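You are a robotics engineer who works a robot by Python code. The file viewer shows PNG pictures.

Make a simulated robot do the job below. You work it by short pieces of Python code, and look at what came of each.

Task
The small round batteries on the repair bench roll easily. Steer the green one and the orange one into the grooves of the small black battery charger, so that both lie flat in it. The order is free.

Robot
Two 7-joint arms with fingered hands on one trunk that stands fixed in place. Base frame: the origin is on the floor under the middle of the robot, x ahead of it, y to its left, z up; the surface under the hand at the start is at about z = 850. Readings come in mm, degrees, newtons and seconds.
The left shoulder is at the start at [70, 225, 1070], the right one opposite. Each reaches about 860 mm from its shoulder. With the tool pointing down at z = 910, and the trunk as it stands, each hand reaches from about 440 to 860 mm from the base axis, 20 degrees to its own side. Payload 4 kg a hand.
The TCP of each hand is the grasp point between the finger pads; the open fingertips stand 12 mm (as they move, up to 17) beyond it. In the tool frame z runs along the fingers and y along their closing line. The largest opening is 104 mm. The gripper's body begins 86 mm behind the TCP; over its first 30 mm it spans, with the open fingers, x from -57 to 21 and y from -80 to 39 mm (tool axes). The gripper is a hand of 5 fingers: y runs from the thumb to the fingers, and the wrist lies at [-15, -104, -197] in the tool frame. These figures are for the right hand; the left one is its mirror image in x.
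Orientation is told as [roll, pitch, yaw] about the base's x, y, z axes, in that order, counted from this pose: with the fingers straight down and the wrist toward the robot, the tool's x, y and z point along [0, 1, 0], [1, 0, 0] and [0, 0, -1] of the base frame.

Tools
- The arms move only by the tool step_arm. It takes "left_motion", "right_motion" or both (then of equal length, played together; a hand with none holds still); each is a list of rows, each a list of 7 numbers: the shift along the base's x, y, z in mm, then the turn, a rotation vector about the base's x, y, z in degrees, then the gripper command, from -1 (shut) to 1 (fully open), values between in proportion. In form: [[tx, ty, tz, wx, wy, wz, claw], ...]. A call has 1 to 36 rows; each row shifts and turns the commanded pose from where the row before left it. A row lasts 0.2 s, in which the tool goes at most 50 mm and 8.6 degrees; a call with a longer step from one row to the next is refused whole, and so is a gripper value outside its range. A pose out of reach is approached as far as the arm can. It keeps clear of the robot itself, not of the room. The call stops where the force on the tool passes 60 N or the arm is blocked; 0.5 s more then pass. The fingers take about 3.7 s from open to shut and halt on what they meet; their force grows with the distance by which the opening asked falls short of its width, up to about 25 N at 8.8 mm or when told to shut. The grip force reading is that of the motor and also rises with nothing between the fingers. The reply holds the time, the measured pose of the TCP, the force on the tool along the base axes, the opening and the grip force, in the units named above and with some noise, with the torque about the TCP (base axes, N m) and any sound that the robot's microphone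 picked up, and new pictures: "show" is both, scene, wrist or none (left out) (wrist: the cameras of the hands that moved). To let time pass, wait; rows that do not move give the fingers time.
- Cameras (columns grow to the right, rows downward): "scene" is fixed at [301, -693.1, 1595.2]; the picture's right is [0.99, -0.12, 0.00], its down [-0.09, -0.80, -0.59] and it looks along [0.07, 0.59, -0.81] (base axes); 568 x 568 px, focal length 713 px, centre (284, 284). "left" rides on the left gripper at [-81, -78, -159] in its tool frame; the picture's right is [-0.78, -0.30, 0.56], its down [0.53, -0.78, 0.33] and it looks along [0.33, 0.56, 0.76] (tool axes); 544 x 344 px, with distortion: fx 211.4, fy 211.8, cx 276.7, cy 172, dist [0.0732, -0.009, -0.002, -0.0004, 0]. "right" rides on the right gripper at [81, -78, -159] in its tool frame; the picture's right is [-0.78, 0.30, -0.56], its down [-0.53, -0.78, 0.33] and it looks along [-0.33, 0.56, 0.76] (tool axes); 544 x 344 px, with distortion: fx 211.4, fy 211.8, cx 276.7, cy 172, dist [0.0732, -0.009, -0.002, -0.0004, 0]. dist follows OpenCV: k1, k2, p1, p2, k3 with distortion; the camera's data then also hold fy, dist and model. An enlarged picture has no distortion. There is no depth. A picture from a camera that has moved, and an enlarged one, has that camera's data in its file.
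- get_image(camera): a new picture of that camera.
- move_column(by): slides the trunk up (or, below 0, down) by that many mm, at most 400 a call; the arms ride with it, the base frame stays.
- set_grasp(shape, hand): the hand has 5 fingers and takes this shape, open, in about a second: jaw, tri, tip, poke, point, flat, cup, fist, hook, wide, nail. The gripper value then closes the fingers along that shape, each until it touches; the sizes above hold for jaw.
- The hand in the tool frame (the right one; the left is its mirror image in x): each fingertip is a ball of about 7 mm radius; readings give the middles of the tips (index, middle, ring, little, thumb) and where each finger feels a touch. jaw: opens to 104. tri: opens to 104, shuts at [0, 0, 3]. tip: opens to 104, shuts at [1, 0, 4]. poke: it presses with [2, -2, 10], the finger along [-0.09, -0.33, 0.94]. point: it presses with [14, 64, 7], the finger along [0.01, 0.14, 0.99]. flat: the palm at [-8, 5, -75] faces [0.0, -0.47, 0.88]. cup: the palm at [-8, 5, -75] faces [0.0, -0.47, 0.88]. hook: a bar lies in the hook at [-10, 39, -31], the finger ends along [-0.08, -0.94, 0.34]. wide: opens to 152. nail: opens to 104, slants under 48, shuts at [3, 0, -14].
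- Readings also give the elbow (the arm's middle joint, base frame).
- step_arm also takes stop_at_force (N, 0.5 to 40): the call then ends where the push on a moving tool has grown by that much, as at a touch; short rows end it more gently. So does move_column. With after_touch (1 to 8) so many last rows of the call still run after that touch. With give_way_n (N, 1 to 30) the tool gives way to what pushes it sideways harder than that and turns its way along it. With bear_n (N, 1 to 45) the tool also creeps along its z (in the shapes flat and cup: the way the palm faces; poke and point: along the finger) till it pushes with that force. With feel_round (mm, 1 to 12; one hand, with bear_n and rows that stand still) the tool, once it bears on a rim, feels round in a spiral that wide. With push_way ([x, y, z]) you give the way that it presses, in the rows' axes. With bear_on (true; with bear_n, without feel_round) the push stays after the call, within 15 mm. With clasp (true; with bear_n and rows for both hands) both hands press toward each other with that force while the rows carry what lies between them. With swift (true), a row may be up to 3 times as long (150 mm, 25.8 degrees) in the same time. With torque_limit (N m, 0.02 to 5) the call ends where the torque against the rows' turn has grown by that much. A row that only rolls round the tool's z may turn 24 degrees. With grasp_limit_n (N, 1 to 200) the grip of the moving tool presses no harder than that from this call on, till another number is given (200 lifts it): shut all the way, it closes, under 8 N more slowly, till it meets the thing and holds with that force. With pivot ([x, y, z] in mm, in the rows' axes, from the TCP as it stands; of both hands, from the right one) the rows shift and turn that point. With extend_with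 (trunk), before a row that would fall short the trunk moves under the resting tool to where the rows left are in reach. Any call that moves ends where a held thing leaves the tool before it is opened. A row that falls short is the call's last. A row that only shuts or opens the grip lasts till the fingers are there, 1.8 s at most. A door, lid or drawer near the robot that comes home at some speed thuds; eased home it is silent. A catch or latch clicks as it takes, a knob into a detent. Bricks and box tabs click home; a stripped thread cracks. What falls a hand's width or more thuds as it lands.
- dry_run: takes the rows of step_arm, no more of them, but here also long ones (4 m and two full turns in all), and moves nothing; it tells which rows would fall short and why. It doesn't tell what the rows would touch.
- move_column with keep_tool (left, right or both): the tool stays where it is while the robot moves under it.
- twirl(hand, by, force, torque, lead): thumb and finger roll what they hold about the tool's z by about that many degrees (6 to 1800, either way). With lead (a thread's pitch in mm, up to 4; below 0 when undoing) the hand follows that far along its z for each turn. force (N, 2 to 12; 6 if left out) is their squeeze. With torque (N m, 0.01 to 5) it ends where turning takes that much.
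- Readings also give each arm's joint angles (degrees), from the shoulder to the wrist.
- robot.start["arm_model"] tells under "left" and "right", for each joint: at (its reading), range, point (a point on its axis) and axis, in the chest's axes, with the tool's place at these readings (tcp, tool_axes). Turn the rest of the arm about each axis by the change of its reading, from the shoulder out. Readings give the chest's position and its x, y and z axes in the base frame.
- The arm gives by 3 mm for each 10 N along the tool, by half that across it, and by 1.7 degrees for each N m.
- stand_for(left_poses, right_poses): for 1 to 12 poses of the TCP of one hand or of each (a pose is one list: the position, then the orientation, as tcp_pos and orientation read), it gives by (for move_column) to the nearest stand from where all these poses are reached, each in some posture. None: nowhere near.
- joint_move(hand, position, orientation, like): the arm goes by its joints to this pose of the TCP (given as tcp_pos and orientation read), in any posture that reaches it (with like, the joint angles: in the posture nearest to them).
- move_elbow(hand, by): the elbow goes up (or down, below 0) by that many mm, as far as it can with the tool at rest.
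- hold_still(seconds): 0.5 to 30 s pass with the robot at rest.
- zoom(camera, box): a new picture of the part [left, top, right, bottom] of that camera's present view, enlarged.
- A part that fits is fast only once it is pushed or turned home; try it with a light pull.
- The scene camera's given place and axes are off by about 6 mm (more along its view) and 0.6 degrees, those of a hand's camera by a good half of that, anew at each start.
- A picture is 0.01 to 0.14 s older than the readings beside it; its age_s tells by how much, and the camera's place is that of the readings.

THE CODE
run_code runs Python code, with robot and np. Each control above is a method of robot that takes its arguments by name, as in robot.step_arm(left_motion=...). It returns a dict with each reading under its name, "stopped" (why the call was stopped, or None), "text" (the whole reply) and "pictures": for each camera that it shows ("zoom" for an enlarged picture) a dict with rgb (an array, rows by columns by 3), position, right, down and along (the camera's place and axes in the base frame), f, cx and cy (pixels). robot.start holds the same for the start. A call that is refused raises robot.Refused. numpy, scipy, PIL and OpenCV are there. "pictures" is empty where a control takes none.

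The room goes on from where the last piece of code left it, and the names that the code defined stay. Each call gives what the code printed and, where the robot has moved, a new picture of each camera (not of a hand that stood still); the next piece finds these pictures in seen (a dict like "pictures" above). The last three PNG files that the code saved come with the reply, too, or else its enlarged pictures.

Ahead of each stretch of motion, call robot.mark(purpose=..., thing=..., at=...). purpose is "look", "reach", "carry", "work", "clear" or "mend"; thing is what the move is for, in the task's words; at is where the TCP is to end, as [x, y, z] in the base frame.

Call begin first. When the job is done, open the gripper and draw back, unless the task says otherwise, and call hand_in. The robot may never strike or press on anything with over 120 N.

Request:
begin()

```text
The code runs in /workdir/runs/start0.
time_s: 0.0
left_tcp_pos: [609.3, -27.9, 1070.6]
left_orientation: [0.0, -0.1, 0.1]
left_wrist_force: [0.5, -0.2, 0.5]
left_torque: [-0.02, -0.01, 0.02]
left_opening: 103.6
left_grip_force: 0.1
left_shape: jaw
left_fingertips: [[-6.2, 57.8, 3.5], [10.5, 59.0, 4.1], [27.7, 60.4, 0.1], [43.7, 57.3, -19.4], [0.1, -58.7, 1.7]]
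left_joint angles: [83.2, -6.5, -37.6, 74.3, 24.6, -114.2, 42.4]
left_elbow: [394.4, 176.3, 1046.4]
right_tcp_pos: [339.9, -452.2, 1051.4]
right_orientation: [0.0, 0.0, 0.0]
right_wrist_force: [-0.2, 0.5, 0.2]
right_torque: [0.0, 0.0, -0.01]
right_opening: 103.8
right_grip_force: 0.0
right_shape: jaw
right_fingertips: [[5.5, 57.8, 3.3], [-11.0, 58.5, 3.8], [-28.0, 58.9, 0.1], [-42.7, 57.0, -19.1], [0.5, -59.2, 1.8]]
right_joint angles: [47.9, 131.4, -33.5, 122.6, 119.9, -55.9, 6.6]
right_elbow: [-78.1, -480.6, 1226.6]
trunk travel left (down, up): [-565.0, 375.0]
chest position: [0.4, -0.2, 1071.3]
chest axes: [[1.0, 0.0, -0.0001], [0.0, 1.0, 0.0002], [0.0001, -0.0002, 1.0]]
at 0 s; pictures: scene, right, left
```

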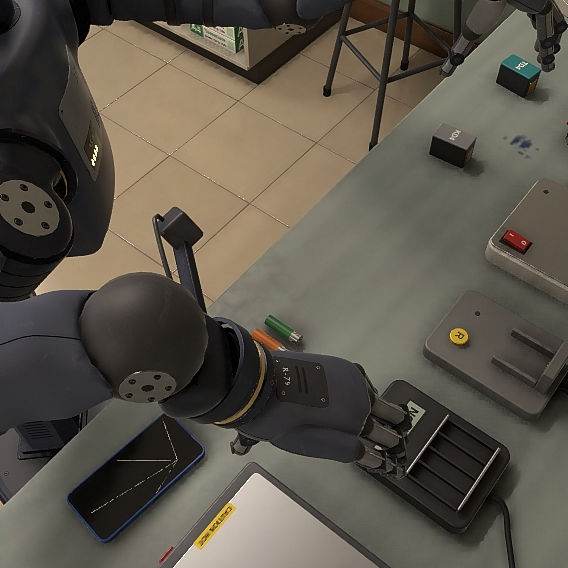

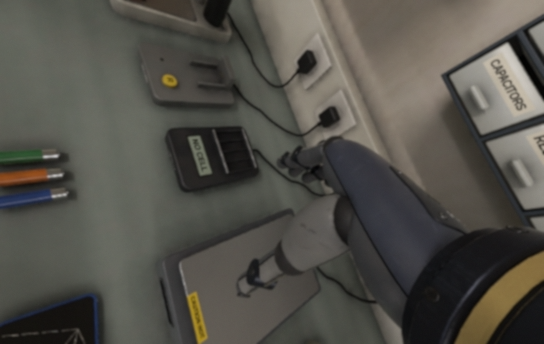

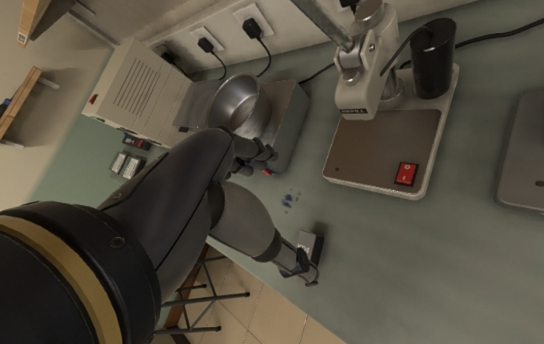

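```python
import json
from PIL import Image
s=robot.start
print(s.keys())
for k,p in s['pictures'].items():
    print(k,{a:(b if a!='rgb' else b.shape) for a,b in p.items()})
print(s['arm_model'])
z1=robot.zoom(camera='scene',box=[230,290,325,385])
z2=robot.zoom(camera='scene',box=[360,370,530,540])
z3=robot.zoom(camera='right',box=[0,120,110,230])
for z in (z1,z2,z3):
    print({a:(b if a!='rgb' else b.shape) for a,b in z['pictures']['zoom'].items()})
```

```text
dict_keys(['stopped', 'text', 'time_s', 'left_tcp_pos', 'left_orientation', 'left_wrist_force', 'left_torque', 'left_opening', 'left_grip_force', 'left_shape', 'left_fingertips', 'left_joint angles', 'left_elbow', 'right_tcp_pos', 'right_orientation', 'right_wrist_force', 'right_torque', 'right_opening', 'right_grip_force', 'right_shape', 'right_fingertips', 'right_joint angles', 'right_elbow', 'trunk travel left (down, up)', 'chest position', 'chest axes', 'pictures', 'arm_model'])
scene {'position': array([ 301. , -693.1, 1595.2]), 'right': array([ 0.9933, -0.1154,  0.    ]), 'down': array([-0.0929, -0.8   , -0.5928]), 'along': array([ 0.0684,  0.5888, -0.8054]), 'f': 712.9, 'cx': 284.0, 'cy': 284.0, 'age_s': 0.07, 'rgb': (568, 568, 3)}
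right {'position': array([ 260.2, -371.2, 1210.3]), 'right': array([ 0.2955, -0.7765,  0.5565]), 'down': array([-0.7762, -0.5347, -0.334 ]), 'along': array([ 0.5568, -0.3334, -0.7607]), 'f': 211.4, 'cx': 276.7, 'cy': 172.0, 'fy': 211.8, 'dist': array([ 0.0732, -0.009 , -0.002 , -0.0004,  0.    ]), 'model': 'radial', 'age_s': 0.031, 'rgb': (344, 544, 3)}
left {'position': array([ 530.6, -111.2, 1229.9]), 'right': array([-0.2972, -0.7753, -0.5573]), 'down': array([-0.7757,  0.5364, -0.3325]), 'along': array([ 0.5568,  0.3334, -0.7608]), 'f': 211.4, 'cx': 276.7, 'cy': 172.0, 'fy': 211.8, 'dist': array([ 0.0732, -0.009 , -0.002 , -0.0004,  0.    ]), 'model': 'radial', 'age_s': 0.03, 'rgb': (344, 544, 3)}
{'left': {'at': [83.23, -6.45, -37.64, 74.27, 24.59, -114.18, 42.36], 'range': [[-66.0, 170.0], [-23.0, 147.0], [-147.0, 147.0], [2.0, 144.0], [-164.0, 164.0], [-115.0, 115.0], [-172.0, 172.0]], 'point': [[69.9, 155.2, 0.0], [69.9, 225.2, 0.0], [167.5, 214.1, -11.6], [396.0, 176.0, -22.7], [443.8, 116.2, 43.5], [505.3, -13.4, 198.0], [538.4, -13.4, 154.1]], 'axis': [[0.0, -1.0, 0.0002], [0.1178, 0.0002, 0.993], [-0.9867, 0.1124, 0.117], [-0.1603, -0.7869, -0.5959], [-0.2917, 0.6145, -0.733], [-0.5381, -0.739, -0.4053], [-0.6019, 0.0003, 0.7986]], 'slides': [False, False, False, False, False, False, False], 'tcp': [609.7, -28.4, 0.7], 'tool_axes': [[0.0001, 1.0, -0.0003], [1.0, -0.0001, 0.0001], [0.0001, -0.0003, -1.0]]}, 'right': {'at': [47.86, 131.43, -33.55, 122.58, 119.91, -55.91, 6.64], 'range': [[-66.0, 170.0], [-23.0, 147.0], [-147.0, 147.0], [2.0, 144.0], [-164.0, 164.0], [-115.0, 115.0], [-172.0, 172.0]], 'point': [[69.9, -154.8, 0.1], [69.9, -224.8, 0.1], [21.3, -299.0, 44.1], [-74.7, -479.5, 153.5], [25.0, -486.6, 169.3], [234.5, -466.4, 179.3], [267.7, -466.4, 135.4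]], 'axis': [[0.0, -1.0, 0.0002], [-0.6709, -0.0001, -0.7416], [-0.4907, -0.7497, 0.444], [-0.0927, 0.5516, 0.8289], [0.9943, 0.0957, 0.0476], [0.0922, -0.9933, 0.0697], [0.6019, -0.0002, -0.7986]], 'slides': [False, False, False, False, False, False, False], 'tcp': [339.0, -451.5, -17.9], 'tool_axes': [[0.0001, 1.0, -0.0001], [1.0, -0.0001, 0.0001], [0.0001, -0.0001, -1.0]]}}
{'position': array([ 301. , -693.1, 1595.2]), 'right': array([ 0.9933, -0.1154,  0.    ]), 'down': array([-0.0929, -0.8   , -0.5928]), 'along': array([ 0.0684,  0.5888, -0.8054]), 'f': 4262.6, 'cx': 322.9, 'cy': -35.9, 'age_s': 0.07, 'rgb': (568, 568, 3)}
{'position': array([ 301. , -693.1, 1595.2]), 'right': array([ 0.9933, -0.1154,  0.    ]), 'down': array([-0.0929, -0.8   , -0.5928]), 'along': array([ 0.0684,  0.5888, -0.8054]), 'f': 2382.0, 'cx': -253.9, 'cy': -287.3, 'age_s': 0.07, 'rgb': (568, 568, 3)}
{'position': array([ 260.2, -371.2, 1210.3]), 'right': array([ 0.2955, -0.7765,  0.5565]), 'down': array([-0.7762, -0.5347, -0.334 ]), 'along': array([ 0.5568, -0.3334, -0.7607]), 'f': 693.8, 'cx': 858.9, 'cy': 162.4, 'age_s': 0.031, 'rgb': (346, 544, 3)}
at 0 s; pictures: 002_zoom.png, 003_zoom.png, 004_zoom.png
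```

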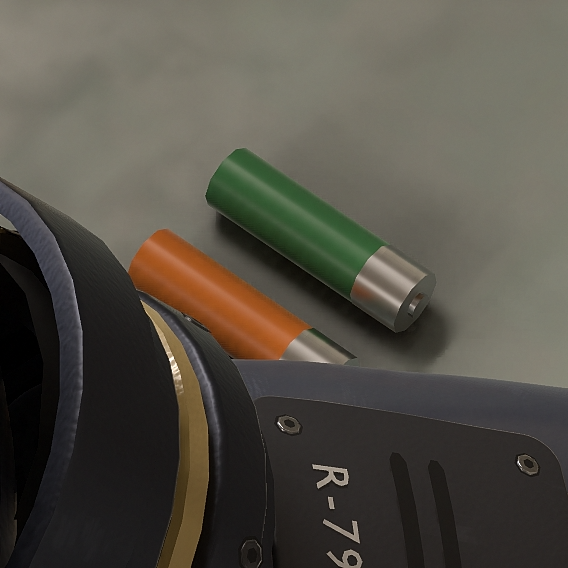

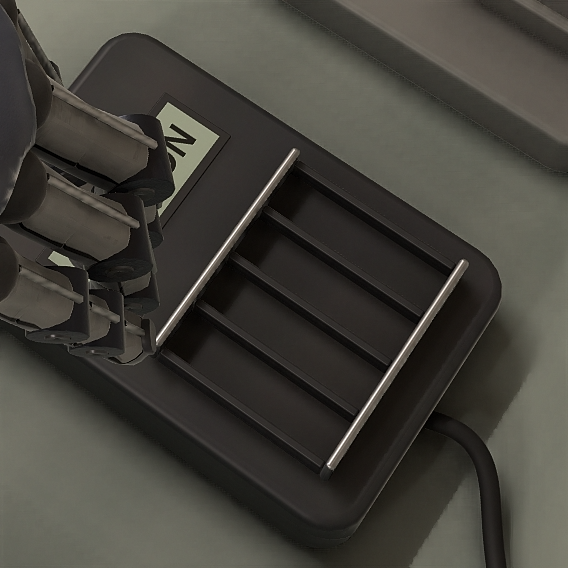

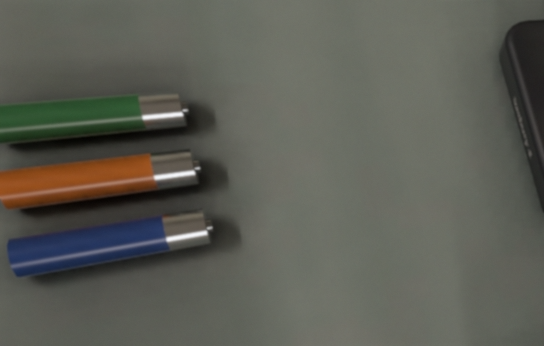

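```python
import cv2
def ray(p,u,v):
    if 'dist' in p and p.get('dist') is not None:
        K=np.array([[p['f'],0,p['cx']],[0,p['fy'],p['cy']],[0,0,1]])
        x,y=cv2.undistortPoints(np.array([[[u,v]]],float),K,np.array(p['dist']))[0,0]
    else:
        x=(u-p['cx'])/p['f'];y=(v-p['cy'])/p['f']
    d=p['along']+x*p['right']+y*p['down']
    return np.array(p['position']),d/np.linalg.norm(d)
def onz(p,u,v,z):
    o,d=ray(p,u,v);return o+d*(z-o[2])/d[2]
def proj(p,X):
    d=np.array(X)-p['position'];c=np.array([d@p['right'],d@p['down'],d@p['along']])
    if 'dist' in p and p.get('dist') is not None:
        K=np.array([[p['f'],0,p['cx']],[0,p['fy'],p['cy']],[0,0,1]])
        return cv2.projectPoints(c[None],np.zeros(3),np.zeros(3),K,np.array(p['dist']))[0][0,0]
    return np.array([p['cx']+p['f']*c[0]/c[2],p['cy']+p['f']*c[1]/c[2]])
def tri(*obs):
    A=np.zeros((3,3));b=np.zeros(3);rs=[]
    for p,u,v in obs:
        o,d=ray(p,u,v);M=np.eye(3)-np.outer(d,d);A+=M;b+=M@o;rs.append((M,o))
    X=np.linalg.solve(A,b)
    return X,[float(np.linalg.norm(M@(X-o))) for M,o in rs]
np.set_printoptions(precision=1,suppress=True)
Z1=z1['pictures']['zoom'];Z2=z2['pictures']['zoom'];Z3=z3['pictures']['zoom']
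z4=robot.zoom(camera='right',box=[160,115,270,200]);Z4=z4['pictures']['zoom']
z5=robot.zoom(camera='right',box=[130,30,250,115]);Z5=z5['pictures']['zoom']
z6=robot.zoom(camera='scene',box=[400,270,568,438]);Z6=z6['pictures']['zoom']
print(tri((Z1,421,304),(Z3,187,110)))
```

```text
(array([ 369.7, -224.2,  818.6]), [9.40379602465265, 9.403796024652644])
at 0 s; pictures: 005_zoom.png, 006_zoom.png, 007_zoom.png
```

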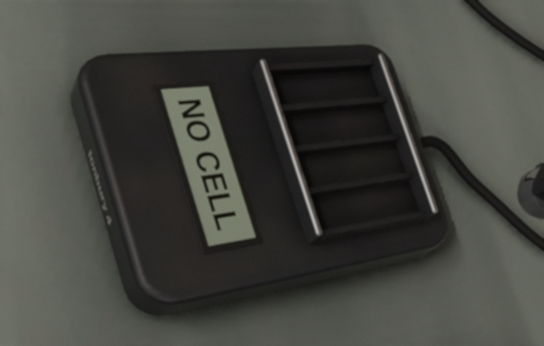

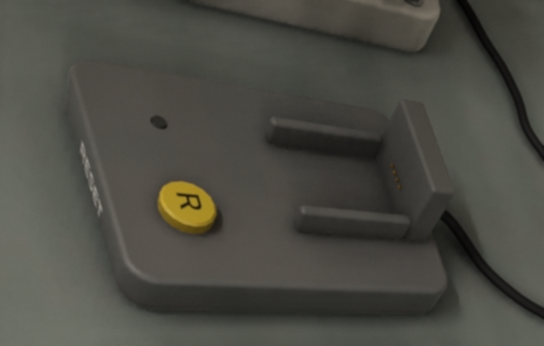

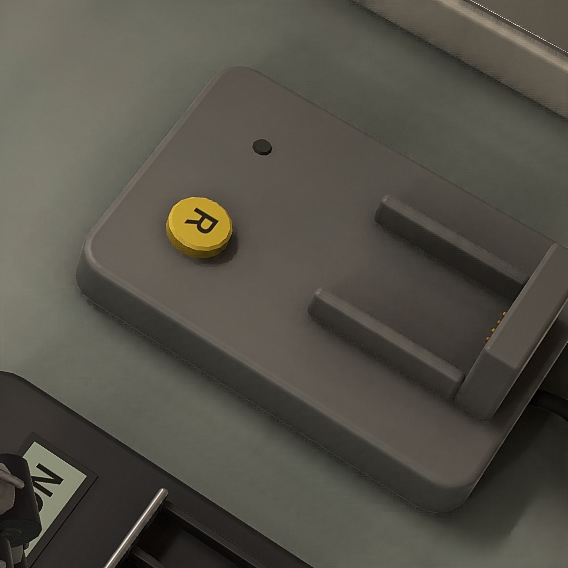

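```python
S=s['pictures']['scene'];R=s['pictures']['right'];L=s['pictures']['left']
pairs={'gtip':((Z1,421,304),(Z3,187,110)),
'railA1':((Z2,296,151),(Z4,263,61)),
'railB1':((Z2,465,261),(Z4,382,56)),
'railB2':((Z2,331,468),(Z4,436,211)),
'railA2':((Z2,159,345),(Z4,320,235)),
'Rbtn':((Z6,199,222),(Z5,188,203)),
'led':((Z6,262,146),(Z5,159,122)),
'lcd':((Z2,220,136),(Z4,208,86)),
'lcd2':((Z2,168,102),(Z4,161,89)),
}
for k,(a,b) in pairs.items():
    X,r=tri(a,b);print(k,X,np.round(r,1),onz(*a,860),onz(*b,860))
for z in (Z3,Z4,Z5): print({a:(b if a!='rgb' else b.shape) for a,b in z.items()})
z7=robot.zoom(camera='left',box=[380,60,544,230]);Z7=z7['pictures']['zoom']
z8=robot.zoom(camera='scene',box=[400,100,568,300]);Z8=z8['pictures']['zoom']
z9=robot.zoom(camera='left',box=[260,140,400,290]);Z9=z9['pictures']['zoom']
```

```text
gtip [ 369.7 -224.2  818.6] [9.4 9.4] [ 373.3 -242.7  860. ] [ 350.7 -245.   860. ]
railA1 [ 520.4 -366.   860.9] [7.5 7.5] [ 526.6 -359.5  860. ] [ 513.6 -370.5  860. ]
railB1 [ 563.8 -412.2  864.3] [7.7 7.7] [ 571.7 -404.4  860. ] [ 559.3 -416.9  860. ]
railB2 [ 501.3 -473.   866.7] [8. 8.] [ 510.3 -466.   860. ] [ 497.6 -478.2  860. ]
railA2 [ 456.8 -428.3  865.7] [8.8 8.8] [ 465.9 -420.9  860. ] [ 451.2 -433.   860. ]
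Rbtn [ 567.1 -255.   845.1] [6. 6.] [ 565.6 -257.6  860. ] [ 549.3 -264.8  860. ]
led [ 603.1 -219.7  837.3] [5.4 5.4] [ 597.1 -228.1  860. ] [ 577.7 -233.8  860. ]
lcd [ 499.1 -352.4  849.6] [7.7 7.7] [ 502.4 -351.1  860. ] [ 485.  -357.4  860. ]
lcd2 [ 484.6 -337.1  848.6] [7.6 7.6] [ 487.7 -336.5  860. ] [ 470.5 -342.8  860. ]
{'position': array([ 260.2, -371.2, 1210.3]), 'right': array([ 0.3, -0.8,  0.6]), 'down': array([-0.8, -0.5, -0.3]), 'along': array([ 0.6, -0.3, -0.8]), 'f': 693.8, 'cx': 858.9, 'cy': 162.4, 'age_s': 0.031, 'rgb': (346, 544, 3)}
{'position': array([ 260.2, -371.2, 1210.3]), 'right': array([ 0.3, -0.8,  0.6]), 'down': array([-0.8, -0.5, -0.3]), 'along': array([ 0.6, -0.3, -0.8]), 'f': 865.1, 'cx': 519.2, 'cy': 231.2, 'age_s': 0.031, 'rgb': (346, 544, 3)}
{'position': array([ 260.2, -371.2, 1210.3]), 'right': array([ 0.3, -0.8,  0.6]), 'down': array([-0.8, -0.5, -0.3]), 'along': array([ 0.6, -0.3, -0.8]), 'f': 887.0, 'cx': 622.7, 'cy': 574.9, 'age_s': 0.031, 'rgb': (346, 544, 3)}
at 0 s; pictures: 008_zoom.png, 009_zoom.png, 010_zoom.png
```

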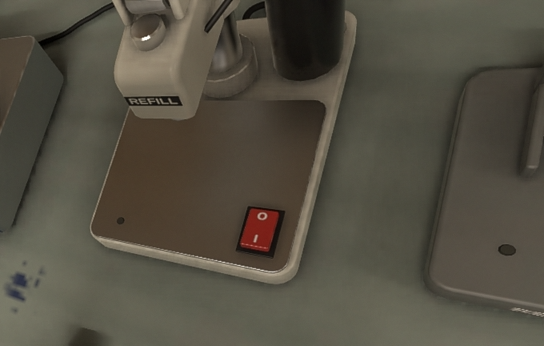

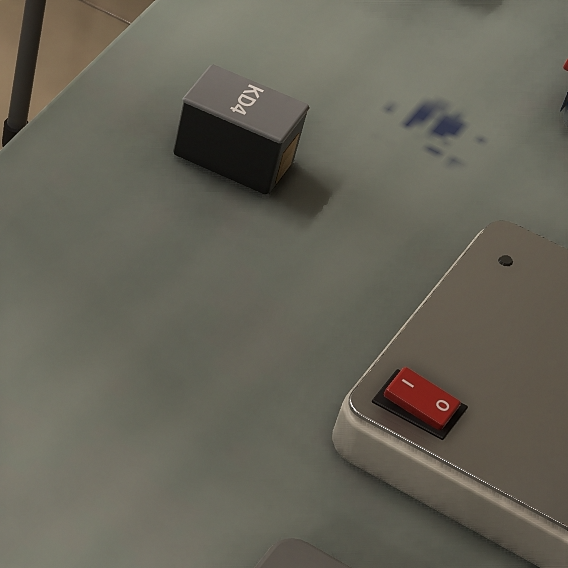

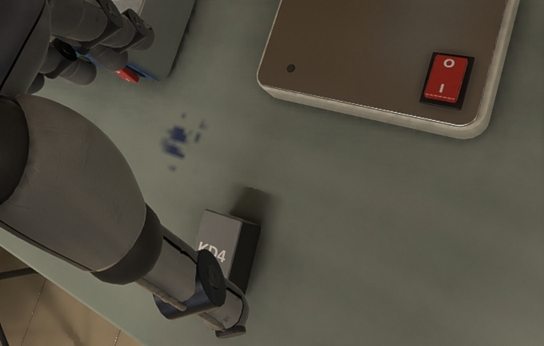

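```python
from scipy.spatial.transform import Rotation as Rot
R0=np.array([[0,1,0],[1,0,0],[0,0,-1]],float).T
def Rtool(ori): return Rot.from_euler('xyz',ori,degrees=True).as_matrix()@R0
def tips(r,h='right'):
    return np.array(r[h+'_tcp_pos'])+np.array(r[h+'_fingertips'])@Rtool(r[h+'_orientation']).T
def overlay(p,pts,name,rad=7,gain=1.0,scale=1):
    im=np.clip(p['rgb'].astype(float)*gain,0,255).astype(np.uint8).copy()
    if scale!=1: im=cv2.resize(im,None,fx=scale,fy=scale,interpolation=cv2.INTER_CUBIC)
    for X in pts:
        u=(proj(p,X)+0.5)*scale-0.5;d=(np.array(X)-p['position'])@p['along']
        cv2.circle(im,(int(round(u[0])),int(round(u[1]))),max(1,int(scale*rad*p['f']/d)),(255,0,0),1)
        cv2.circle(im,(int(round(u[0])),int(round(u[1]))),1,(255,255,0),-1)
    Image.fromarray(im).save(name)
A=robot.zoom(camera='right',box=[200,130,380,310])['pictures']['zoom']
B=robot.zoom(camera='scene',box=[215,330,425,540])['pictures']['zoom']
C=robot.zoom(camera='scene',box=[428,0,568,140])['pictures']['zoom']
overlay(A,tips(s),'a.png',gain=1.6,scale=2);overlay(B,tips(s),'b.png',gain=1.6,scale=2);overlay(C,tips(s,'left'),'c.png',gain=1.6,scale=2)
for u,v in [(187,110),(199,168),(211,229),(10,258),(1,190)]: print(onz(Z3,u,v,857))
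print(onz(Z1,421,304,857),onz(Z1,225,175,857),onz(Z1,148,256,857))
```

```text
[ 351.5 -244.   857. ]
[ 333.8 -261.6  857. ]
[ 315.7 -279.6  857. ]
[ 281.2 -242.2  857. ]
[ 299.  -224.9  857. ]
[ 373.6 -240.9  857. ] [ 337.3 -205.1  857. ] [ 319.6 -223.   857. ]
at 0 s; pictures: a.png, b.png, c.png
```

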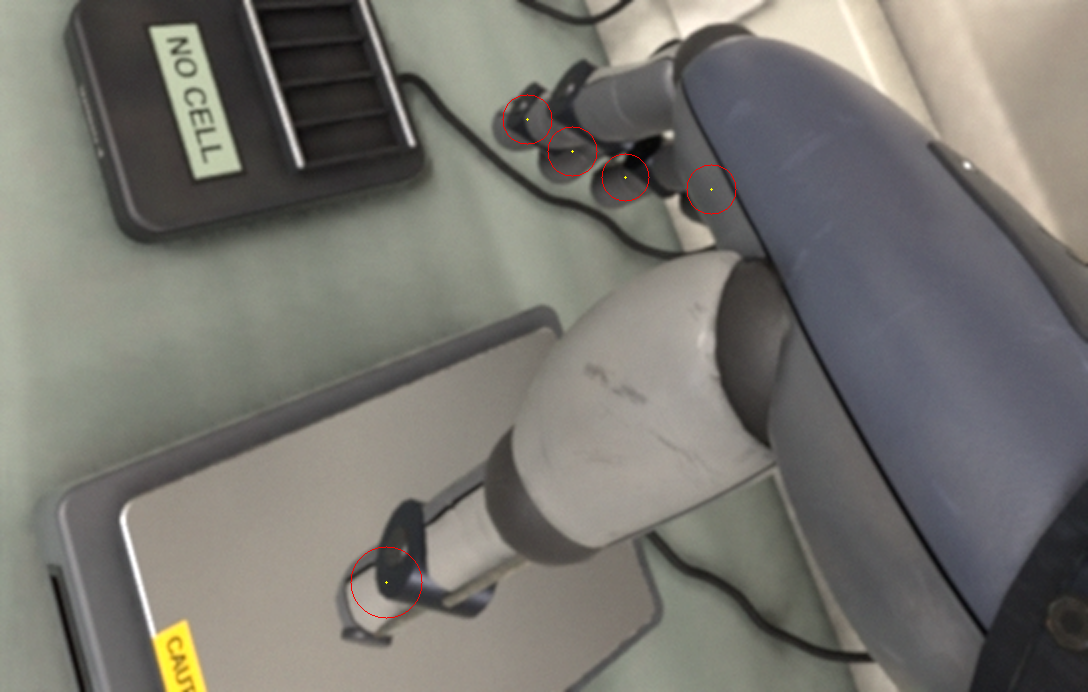

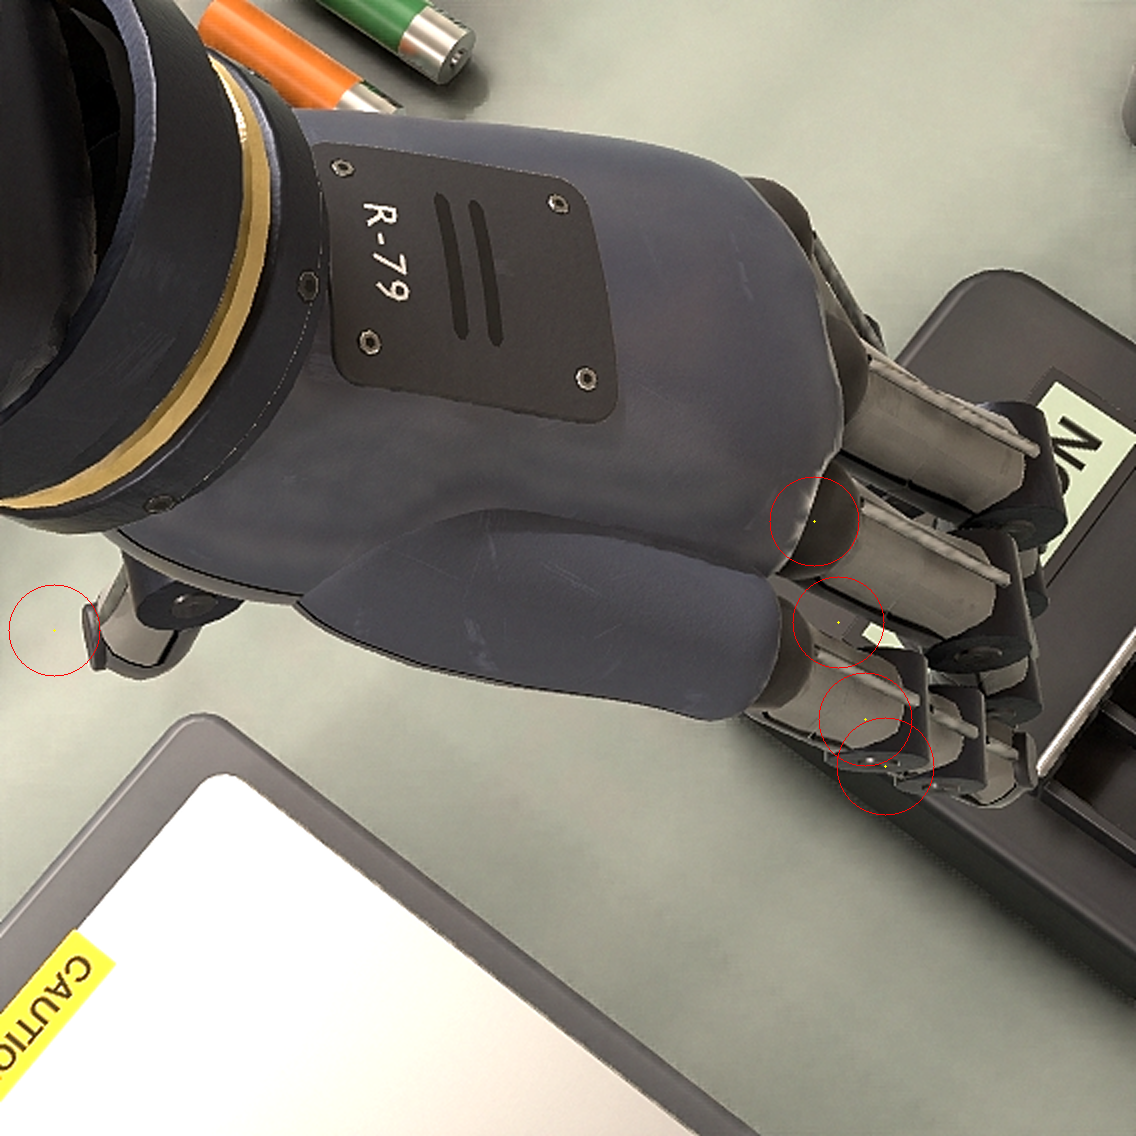

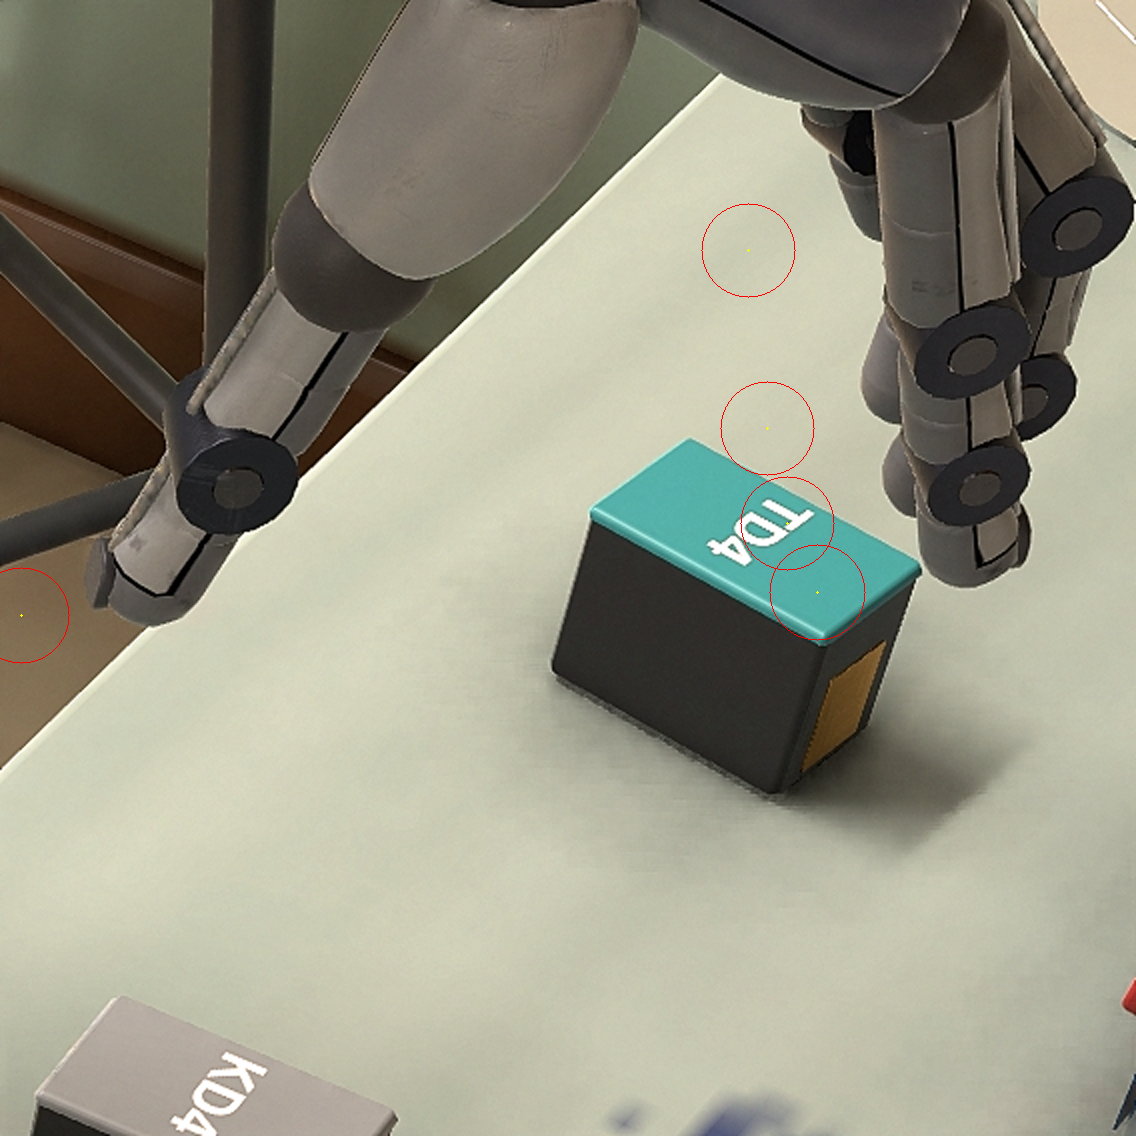

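```python
from scipy.optimize import least_squares
def camR(p): 
    M=np.array([p['right'],p['down'],p['along']]).T
    U,_,Vt=np.linalg.svd(M);return U@Vt
def corr(p,e):
    M=camR(p);q=dict(p);q['position']=p['position']+M@e[:3]
    M2=M@Rot.from_rotvec(e[3:],degrees=True).as_matrix()
    q['right'],q['down'],q['along']=M2.T;return q
tr=tips(s);tl=tips(s,'left')
h=lambda u,v:((u+.5)/2-.5,(v+.5)/2-.5)
# known point observations: cam, pic, uv, X, sigma_mm
KN=[('scene',B,h(147,628),tr[4],1.0),('scene',B,h(990,760),tr[3],1.2),
('scene',C,h(155,572),tl[4],1.0),('scene',C,h(968,535),tl[0],1.0),('scene',C,h(932,470),tl[1],1.5),('scene',C,h(912,376),tl[2],1.5),
('right',A,h(377,594),tr[4],1.0),('right',A,h(520,125),tr[0],1.0),('right',A,h(566,157),tr[1],1.0),('right',A,h(619,182),tr[2],1.0)]
# landmark observations: name, cam, pic, uv, sigma_mm
LM=[]
for k,(a,b) in pairs.items():
    LM+=[(k,'scene',a[0],a[1:],0.6),(k,'right',b[0],b[1:],0.9)]
LM+=[('led','left',Z7,(507,249),0.8),('led2','left',Z7,(121,220),0.8),('led2','scene',Z8,(505,260),0.6),('swO','left',Z7,(262,215),0.8),('swO','scene',Z8,(442,406),0.6)]
CAMS=['scene','right','left']
def BA(extra=None,verbose=True):
    names=sorted({l[0] for l in LM})
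    X0=[tri(*[(l[2],*l[3]) for l in LM if l[0]==n])[0] for n in names]
    def err(p,uv,X):
        o,d=ray(p,*uv);w=X-o;r=w-d*(w@d);a=np.cross(d,p['down']);a/=np.linalg.norm(a);return np.array([r@a,r@np.cross(d,a)])
    def f(x):
        E={c:x[6*i:6*i+6] for i,c in enumerate(CAMS)};P=dict(zip(names,x[18:].reshape(-1,3)))
        r=[E['scene']/[6,6,9,.6,.6,.6],E['right']/[3,3,4,.35,.35,.35],E['left']/[3,3,4,.35,.35,.35]]
        for c,p,uv,X,sg in KN: r.append(err(corr(p,E[c]),uv,X)/sg)
        for n,c,p,uv,sg in LM: r.append(err(corr(p,E[c]),uv,P[n])/sg)
        if extra: r.append(np.atleast_1d(extra(P)))
        return np.concatenate(r)
    o=least_squares(f,np.r_[np.zeros(18),np.ravel(X0)],diff_step=None)
    x=o.x;E={c:x[6*i:6*i+6] for i,c in enumerate(CAMS)};P=dict(zip(names,x[18:].reshape(-1,3)))
    sd=np.sqrt(np.diag(np.linalg.inv(o.jac.T@o.jac)))
    if verbose:
        for c in CAMS: print(c,[round(float(v),2) for v in E[c]])
        for i,n in enumerate(names): print(n,P[n],sd[18+3*i:21+3*i])
        print('res',o.fun)
    return E,P
E,P=BA()
print(robot.stand_for(right_poses=[[335,-225,860,0,0,45],[335,-225,960,0,0,45],[520,-400,880,0,0,45],[500,-420,950,0,0,45]]))
print(robot.dry_run(right_motion=[[-5,225,-100,0,0,45,-0.5],[0,0,-90,0,0,0,-.5],[0,0,70,0,0,0,-.5],[185,-175,0,0,0,0,-.5],[0,0,-50,0,0,0,-.5]])['text'])
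```

```text
scene [-4.53, -0.91, 5.37, -0.28, -0.93, 0.19]
right [1.42, -1.18, 0.95, 0.15, 0.12, 0.22]
left [-0.18, 3.63, -0.91, -0.18, -0.01, 0.29]
Rbtn [ 536.7 -271.6  881.4] [1.9 1.8 3.4]
gtip [ 353.8 -246.5  864.1] [1.4 3.3 6.2]
lcd [ 478.4 -358.9  876.8] [1.6 1.2 3.1]
lcd2 [ 464.  -345.   877.3] [1.5 1.3 3.2]
led [ 568.5 -240.5  876.5] [1.9 1.7 3.1]
led2 [705.3 -69.4 890. ] [3.  3.4 4.3]
railA1 [ 498.9 -371.4  886.3] [1.6 1.1 2.9]
railA2 [ 441.9 -429.4  884.6] [1.3 1.  2.7]
railB1 [ 541.8 -414.3  886.4] [1.8 1.  2.8]
railB2 [ 485.  -472.1  884.1] [1.6 1.  2.7]
swO [ 648.2 -153.8  892.6] [2.2 2.3 3.5]
res [-0.8 -0.2  0.6 -0.5 -1.6  0.3  0.5 -0.4  0.2  0.4  0.3  0.6 -0.1  1.2
 -0.2 -0.5 -0.   0.8 -0.2  0.5  0.1 -0.3 -0.1  0.4  0.5 -0.5 -0.2  0.
 -0.1  0.3 -0.2  0.1 -0.  -0.1  0.2  0.1 -0.  -0.4  0.1 -0.1  0.   0.3
 -0.   0.  -0.  -0.   0.2 -0.3  0.   0.5 -0.1  0.2  0.  -0.3  0.2 -0.2
 -0.   0.3  0.  -0.   0.   0.  -0.  -0.1 -0.1  0.2 -0.1  0.1 -0.  -0.2
 -0.1  0.2 -0.  -0.4  0.  -0.2  0.2  0.3  0.2 -0.1 -0.2 -0.4 -0.3  0.1]
{'stopped': None, 'text': 'by: 200.0', 'by': 200.0, 'pictures': {}}
right hand would fall short: row 1, 2, 3 (row 1: joint 4 at its end (1 is at the shoulder); short by 12.0 mm and 2.0 degrees; another posture of the arm reaches the last pose; with extend_with the robot looks for a place from which the rows are in reach)
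right fingertips at the last pose, as now bent (base frame): [[556.0, -356.0, 879.0], [569.0, -368.0, 878.0], [581.0, -380.0, 882.0], [590.0, -392.0, 901.0], [477.0, -443.0, 880.0]]
at 0 s; pictures: scene
```

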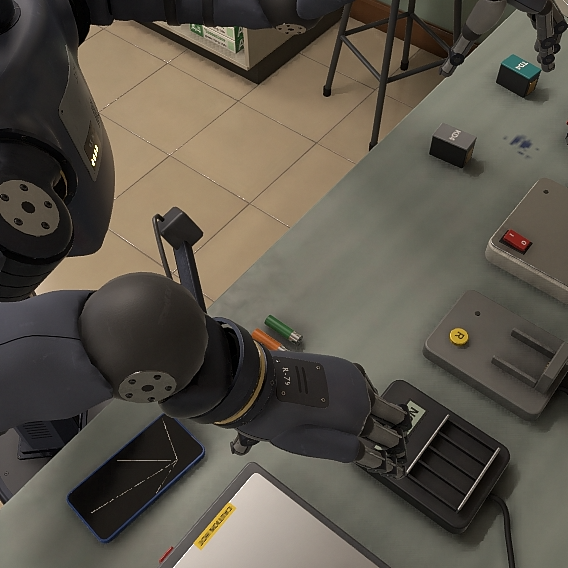

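```python
for u,v in [(187,110),(199,168),(211,229),(10,258),(1,190)]: print(onz(corr(Z3,E['right']),u,v,857))
for u,v in [(421,304),(225,175),(148,256)]: print(onz(corr(Z1,E['scene']),u,v,857))
for zz in (900,920,940):
    print(zz,robot.stand_for(right_poses=[[337,-225,862,0,0,-45],[337,-225,zz,0,0,-45],[319,-243,862,0,0,-45],[319,-243,zz,0,0,-45],[500,-415,895,0,0,-45],[485,-430,950,0,0,-45]])['text'])
AM=s['arm_model']['right']
def fk(q):
    T=np.eye(4);pts=[]
    for a,p,ax,qq in zip(AM['at'],AM['point'],AM['axis'],q):
        pts.append((T@np.r_[p,1])[:3])
        M=np.eye(4);Rr=Rot.from_rotvec(np.array(ax)/np.linalg.norm(ax)*(qq-a),degrees=True).as_matrix();M[:3,:3]=Rr;M[:3,3]=np.array(p)-Rr@p;T=T@M
    return (T@np.r_[AM['tcp'],1])[:3],T[:3,:3]@np.array(AM['tool_axes']).T,pts
lo,hi=np.array(AM['range']).T
def ik(pos,ori,cz,q0):
    def f(q):
        p,Rr,_=fk(q);return np.r_[p+[0,0,cz]-pos,300*Rot.from_matrix(Rr@Rtool(ori).T).as_rotvec(),0.02*(q-q0)]
    o=least_squares(f,np.clip(q0,lo+.1,hi-.1),bounds=(lo,hi));return o.x,np.linalg.norm(o.fun[:6]),fk(o.x)[2][3]+[0,0,cz]
for up in (200,250):
    q=np.array(s['right_joint angles'])
    for pos,ori in [([340,-452,1051],[0,0,0]),([340,-340,990],[0,0,-22]),([337,-225,930],[0,0,-45]),([337,-225,862],[0,0,-45]),([500,-415,895],[0,0,-45]),([319,-243,920],[0,0,-45]),([319,-243,862],[0,0,-45])]:
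        q,e,el=ik(np.array(pos),ori,1071+up,q);print(up,pos,q,round(e,1),el)
```

```text
[ 355.5 -244.1  857. ]
[ 337.7 -261.8  857. ]
[ 319.5 -279.8  857. ]
[ 284.9 -242.3  857. ]
[ 302.8 -224.9  857. ]
[ 354.5 -242.1  857. ]
[ 318.2 -206.5  857. ]
[ 300.8 -224.2  857. ]
900 by: -200.0
920 by: -200.0
940 by: -200.0
200 [340, -452, 1051] [ 47.5 121.4 -68.7 132.6  77.3 -29.1  26.9] 0.0 [ -40.4 -516.1 1382. ]
200 [340, -340, 990] [ 52.6  93.8 -77.7 144.   34.2 -67.7  87.5] 25.6 [  70.7 -555.4 1275.9]
200 [337, -225, 930] [  56.7   51.7  -95.1  143.2   26.2 -115.   132.4] 0.0 [ 252.7 -471.6 1148.8]
200 [337, -225, 862] [  51.1   50.  -101.2  134.1   16.8 -107.1  134.2] 0.0 [ 244.1 -465.1 1125.4]
200 [500, -415, 895] [ 64.1  69.7 -91.7 107.9  33.1 -70.9 100.9] 0.0 [ 189.4 -527.4 1212.4]
200 [319, -243, 920] [  56.7   55.3 -100.1  144.    22.8 -111.8  133.8] 6.1 [ 238.6 -485.  1156.3]
200 [319, -243, 862] [  51.7   54.  -105.2  137.1   14.5 -105.5  135.9] 0.0 [ 231.3 -480.4 1137.2]
250 [340, -452, 1051] [ 53.5 115.7 -81.4 131.   61.9 -27.7  35.2] 0.0 [ -28.9 -530.8 1398.1]
250 [340, -340, 990] [ 49.   90.2 -87.4 144.   17.7 -68.2  97.3] 3.7 [  84.6 -554.9 1309.6]
250 [337, -225, 930] [  40.3   51.1  -86.8  136.7   13.4 -111.4  125.3] 0.0 [ 215.  -469.1 1152.1]
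250 [337, -225, 862] [  35.9   48.8  -91.2  126.3    6.8 -102.6  127.8] 0.0 [ 206.  -459.9 1132.7]
250 [500, -415, 895] [ 49.2  65.8 -80.7 102.1  26.7 -68.4 100.8] 0.0 [ 188.1 -517.7 1223.4]
250 [319, -243, 920] [  36.8   55.3  -87.7  138.3    9.6 -108.5  125.9] 0.0 [ 192.9 -484.8 1158.1]
250 [319, -243, 862] [  33.1   52.8  -91.1  128.9    4.2 -101.2  128.2] 0.0 [ 187.3 -475.8 1140.7]
at 0 s; pictures: scene
```

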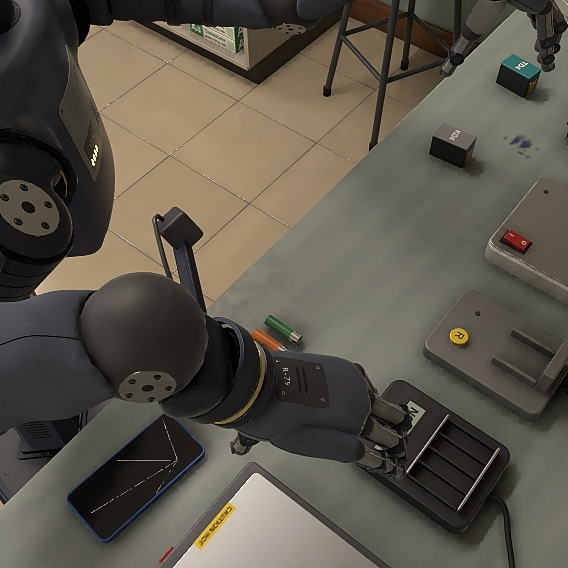

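```python
def show(r):
    print({k:r[k] for k in r if k.startswith('right_') or k in('stopped','time_s','chest position') or 'sound' in k})
robot.mark(purpose='reach',thing='green battery',at=[337,-225,863])
r=robot.move_column(by=310,keep_tool='both');print(r['text'])
r=robot.set_grasp(shape='tip',hand='right');show(r)
d=np.array([337,-225,925])-r['right_tcp_pos']
print(robot.dry_run(right_motion=[[*d,0,0,-45,0.3],[0,0,-62,0,0,0,.3],[0,0,60,0,0,0,.3],[176,-175,10,0,0,0,.3],[0,0,-35,0,0,0,.3],[0,0,35,0,0,0,.3],[-194,157,-20,0,0,0,.3],[0,0,-50,0,0,0,.3]])['text'])
```

```text
time_s: 5.1
left_tcp_pos: [610.4, -29.8, 1069.1]
left_orientation: [0.0, -0.1, 0.1]
left_wrist_force: [0.5, 0.8, 0.3]
left_torque: [0.01, 0.01, 0.02]
left_opening: 103.6
left_grip_force: 0.0
left_shape: jaw
left_fingertips: [[-6.2, 57.8, 3.5], [10.5, 59.0, 4.1], [27.7, 60.4, 0.1], [43.7, 57.3, -19.4], [0.1, -58.7, 1.7]]
left_joint angles: [49.6, 2.6, -52.3, 82.1, 11.5, -87.9, 51.0]
left_elbow: [328.3, 223.8, 1173.6]
right_tcp_pos: [339.6, -452.5, 1051.2]
right_orientation: [0.0, 0.0, 0.0]
right_wrist_force: [-1.0, -0.5, 0.9]
right_torque: [0.03, -0.01, 0.02]
right_opening: 103.8
right_grip_force: 0.1
right_shape: jaw
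right_fingertips: [[5.5, 57.8, 3.3], [-11.0, 58.5, 3.8], [-28.0, 58.9, 0.1], [-42.7, 57.0, -19.1], [0.5, -59.2, 1.8]]
right_joint angles: [49.6, 109.8, -88.2, 127.5, 40.0, -22.5, 52.9]
right_elbow: [-1.2, -542.0, 1439.8]
trunk travel left (down, up): [-875.0, 65.0]
chest position: [1.1, 0.1, 1379.1]
chest axes: [[1.0, 0.0, -0.0002], [0.0, 1.0, 0.0002], [0.0002, -0.0002, 1.0]]
{'stopped': None, 'time_s': 6.0, 'right_tcp_pos': [338.1, -451.5, 1052.0], 'right_orientation': [0.0, 0.0, 0.0], 'right_wrist_force': [0.5, 0.5, -0.5], 'right_torque': [0.01, 0.01, 0.0], 'right_opening': 97.7, 'right_grip_force': 0.0, 'right_shape': 'tip', 'right_fingertips': [[-0.1, 57.8, 2.0], [-9.2, -3.1, -42.9], [-25.3, -6.9, -50.0], [-37.4, -7.6, -56.1], [0.5, -59.2, 1.8]], 'right_joint angles': [49.5, 109.8, -88.2, 127.5, 40.0, -22.5, 52.8], 'right_elbow': [-1.2, -542.0, 1439.8], 'chest position': [0.9, 0.1, 1379.1]}
every row is in reach
right fingertips at the last pose, as now bent (base frame): [[361.0, -284.0, 861.0], [312.0, -247.0, 906.0], [297.0, -255.0, 914.0], [288.0, -264.0, 920.0], [278.0, -201.0, 861.0]]
at 6 s; pictures: scene, right
```

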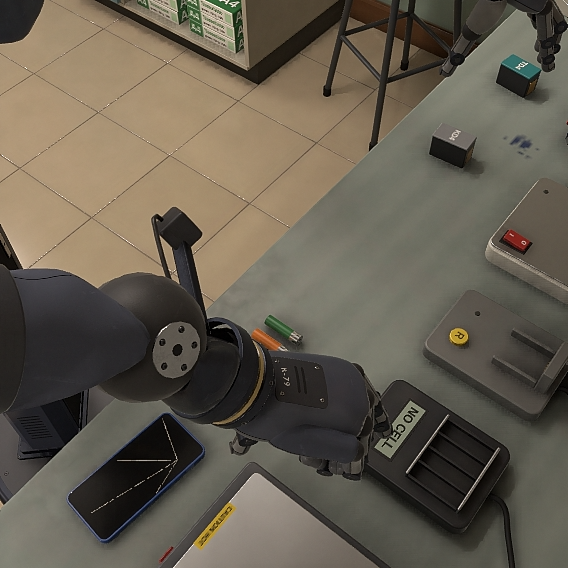

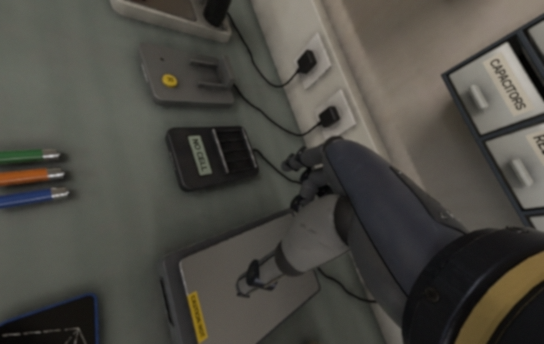

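```python
def rows_to(r,pos,ori,claw,n,via=None):
    p0=np.array(r['right_tcp_pos']);p1=np.array(pos,float)
    w=Rot.from_matrix(Rtool(ori)@Rtool(r['right_orientation']).T).as_rotvec(degrees=True)
    t=np.linspace(0,1,n+1);t=0.5-0.5*np.cos(np.pi*t)
    cp=[p0]+[np.array(v,float) for v in (via or [])]+[p1];k=len(cp)-1
    from math import comb
    pts=sum(comb(k,i)*((1-t)**(k-i)*t**i)[:,None]*cp[i] for i in range(k+1))
    return [[*map(float,pts[i+1]-pts[i]),*map(float,w*(t[i+1]-t[i])),claw] for i in range(n)]
robot.mark(purpose='reach',thing='green battery',at=[337,-225,863])
r=robot.step_arm(right_motion=rows_to(r,[337,-225,915],[0,0,-45],0.35,16,via=[[345,-260,965]]));show(r)
r1=r
W1=robot.get_image(camera='right')['pictures']['right']
S1=robot.get_image(camera='scene')['pictures']['scene']
```

```text
{'stopped': None, 'time_s': 9.4, 'right_tcp_pos': [336.8, -226.0, 915.8], 'right_orientation': [0.2, 0.0, -45.1], 'right_wrist_force': [-0.2, -0.2, -0.1], 'right_torque': [-0.03, 0.03, 0.02], 'right_opening': 71.9, 'right_grip_force': 0.1, 'right_shape': 'tip', 'right_fingertips': [[-0.3, 42.1, 3.8], [-9.6, -3.8, -46.9], [-24.8, -6.5, -54.8], [-37.1, -8.5, -62.1], [0.0, -42.8, 2.6]], 'right_joint angles': [44.6, 47.9, -101.7, 125.2, 10.5, -100.8, 134.6], 'right_elbow': [233.1, -458.3, 1209.3], 'chest position': [-0.5, 0.3, 1380.3]}
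at 9 s; pictures: scene, right
```

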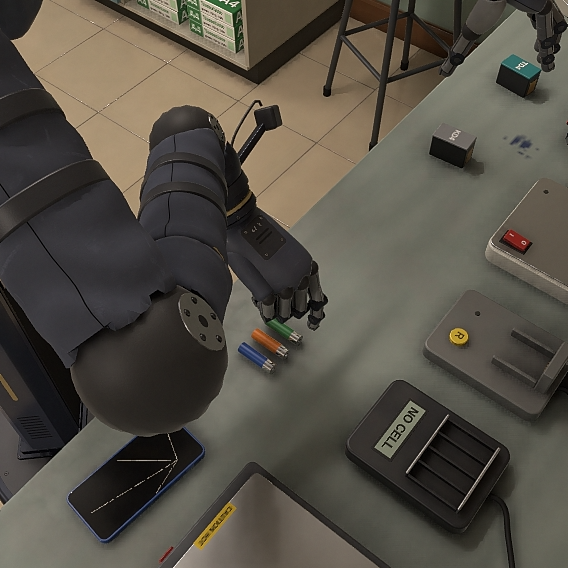

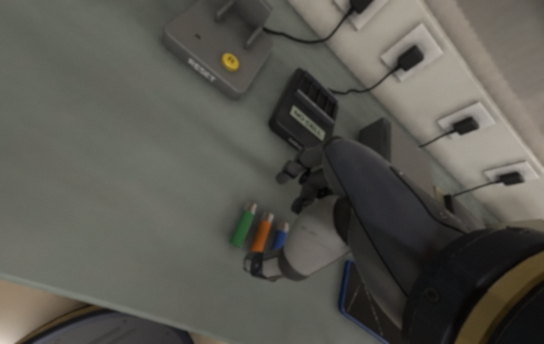

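```python
def zoom(c,b): return robot.zoom(camera=c,box=b)['pictures']['zoom']
A1=zoom('right',[215,155,335,290]);B1=zoom('scene',[232,285,332,385]);A2=zoom('right',[180,20,350,160])
t1=tips(r1)[[0,4]]
overlay(corr(A1,E['right']),t1,'a.png',gain=1.6,scale=3);overlay(corr(B1,E['scene']),t1,'b.png',gain=1.5,scale=2);overlay(A2,[],'c.png',gain=1.8,scale=3)
```

```text
at 9 s; pictures: a.png, b.png, c.png
```

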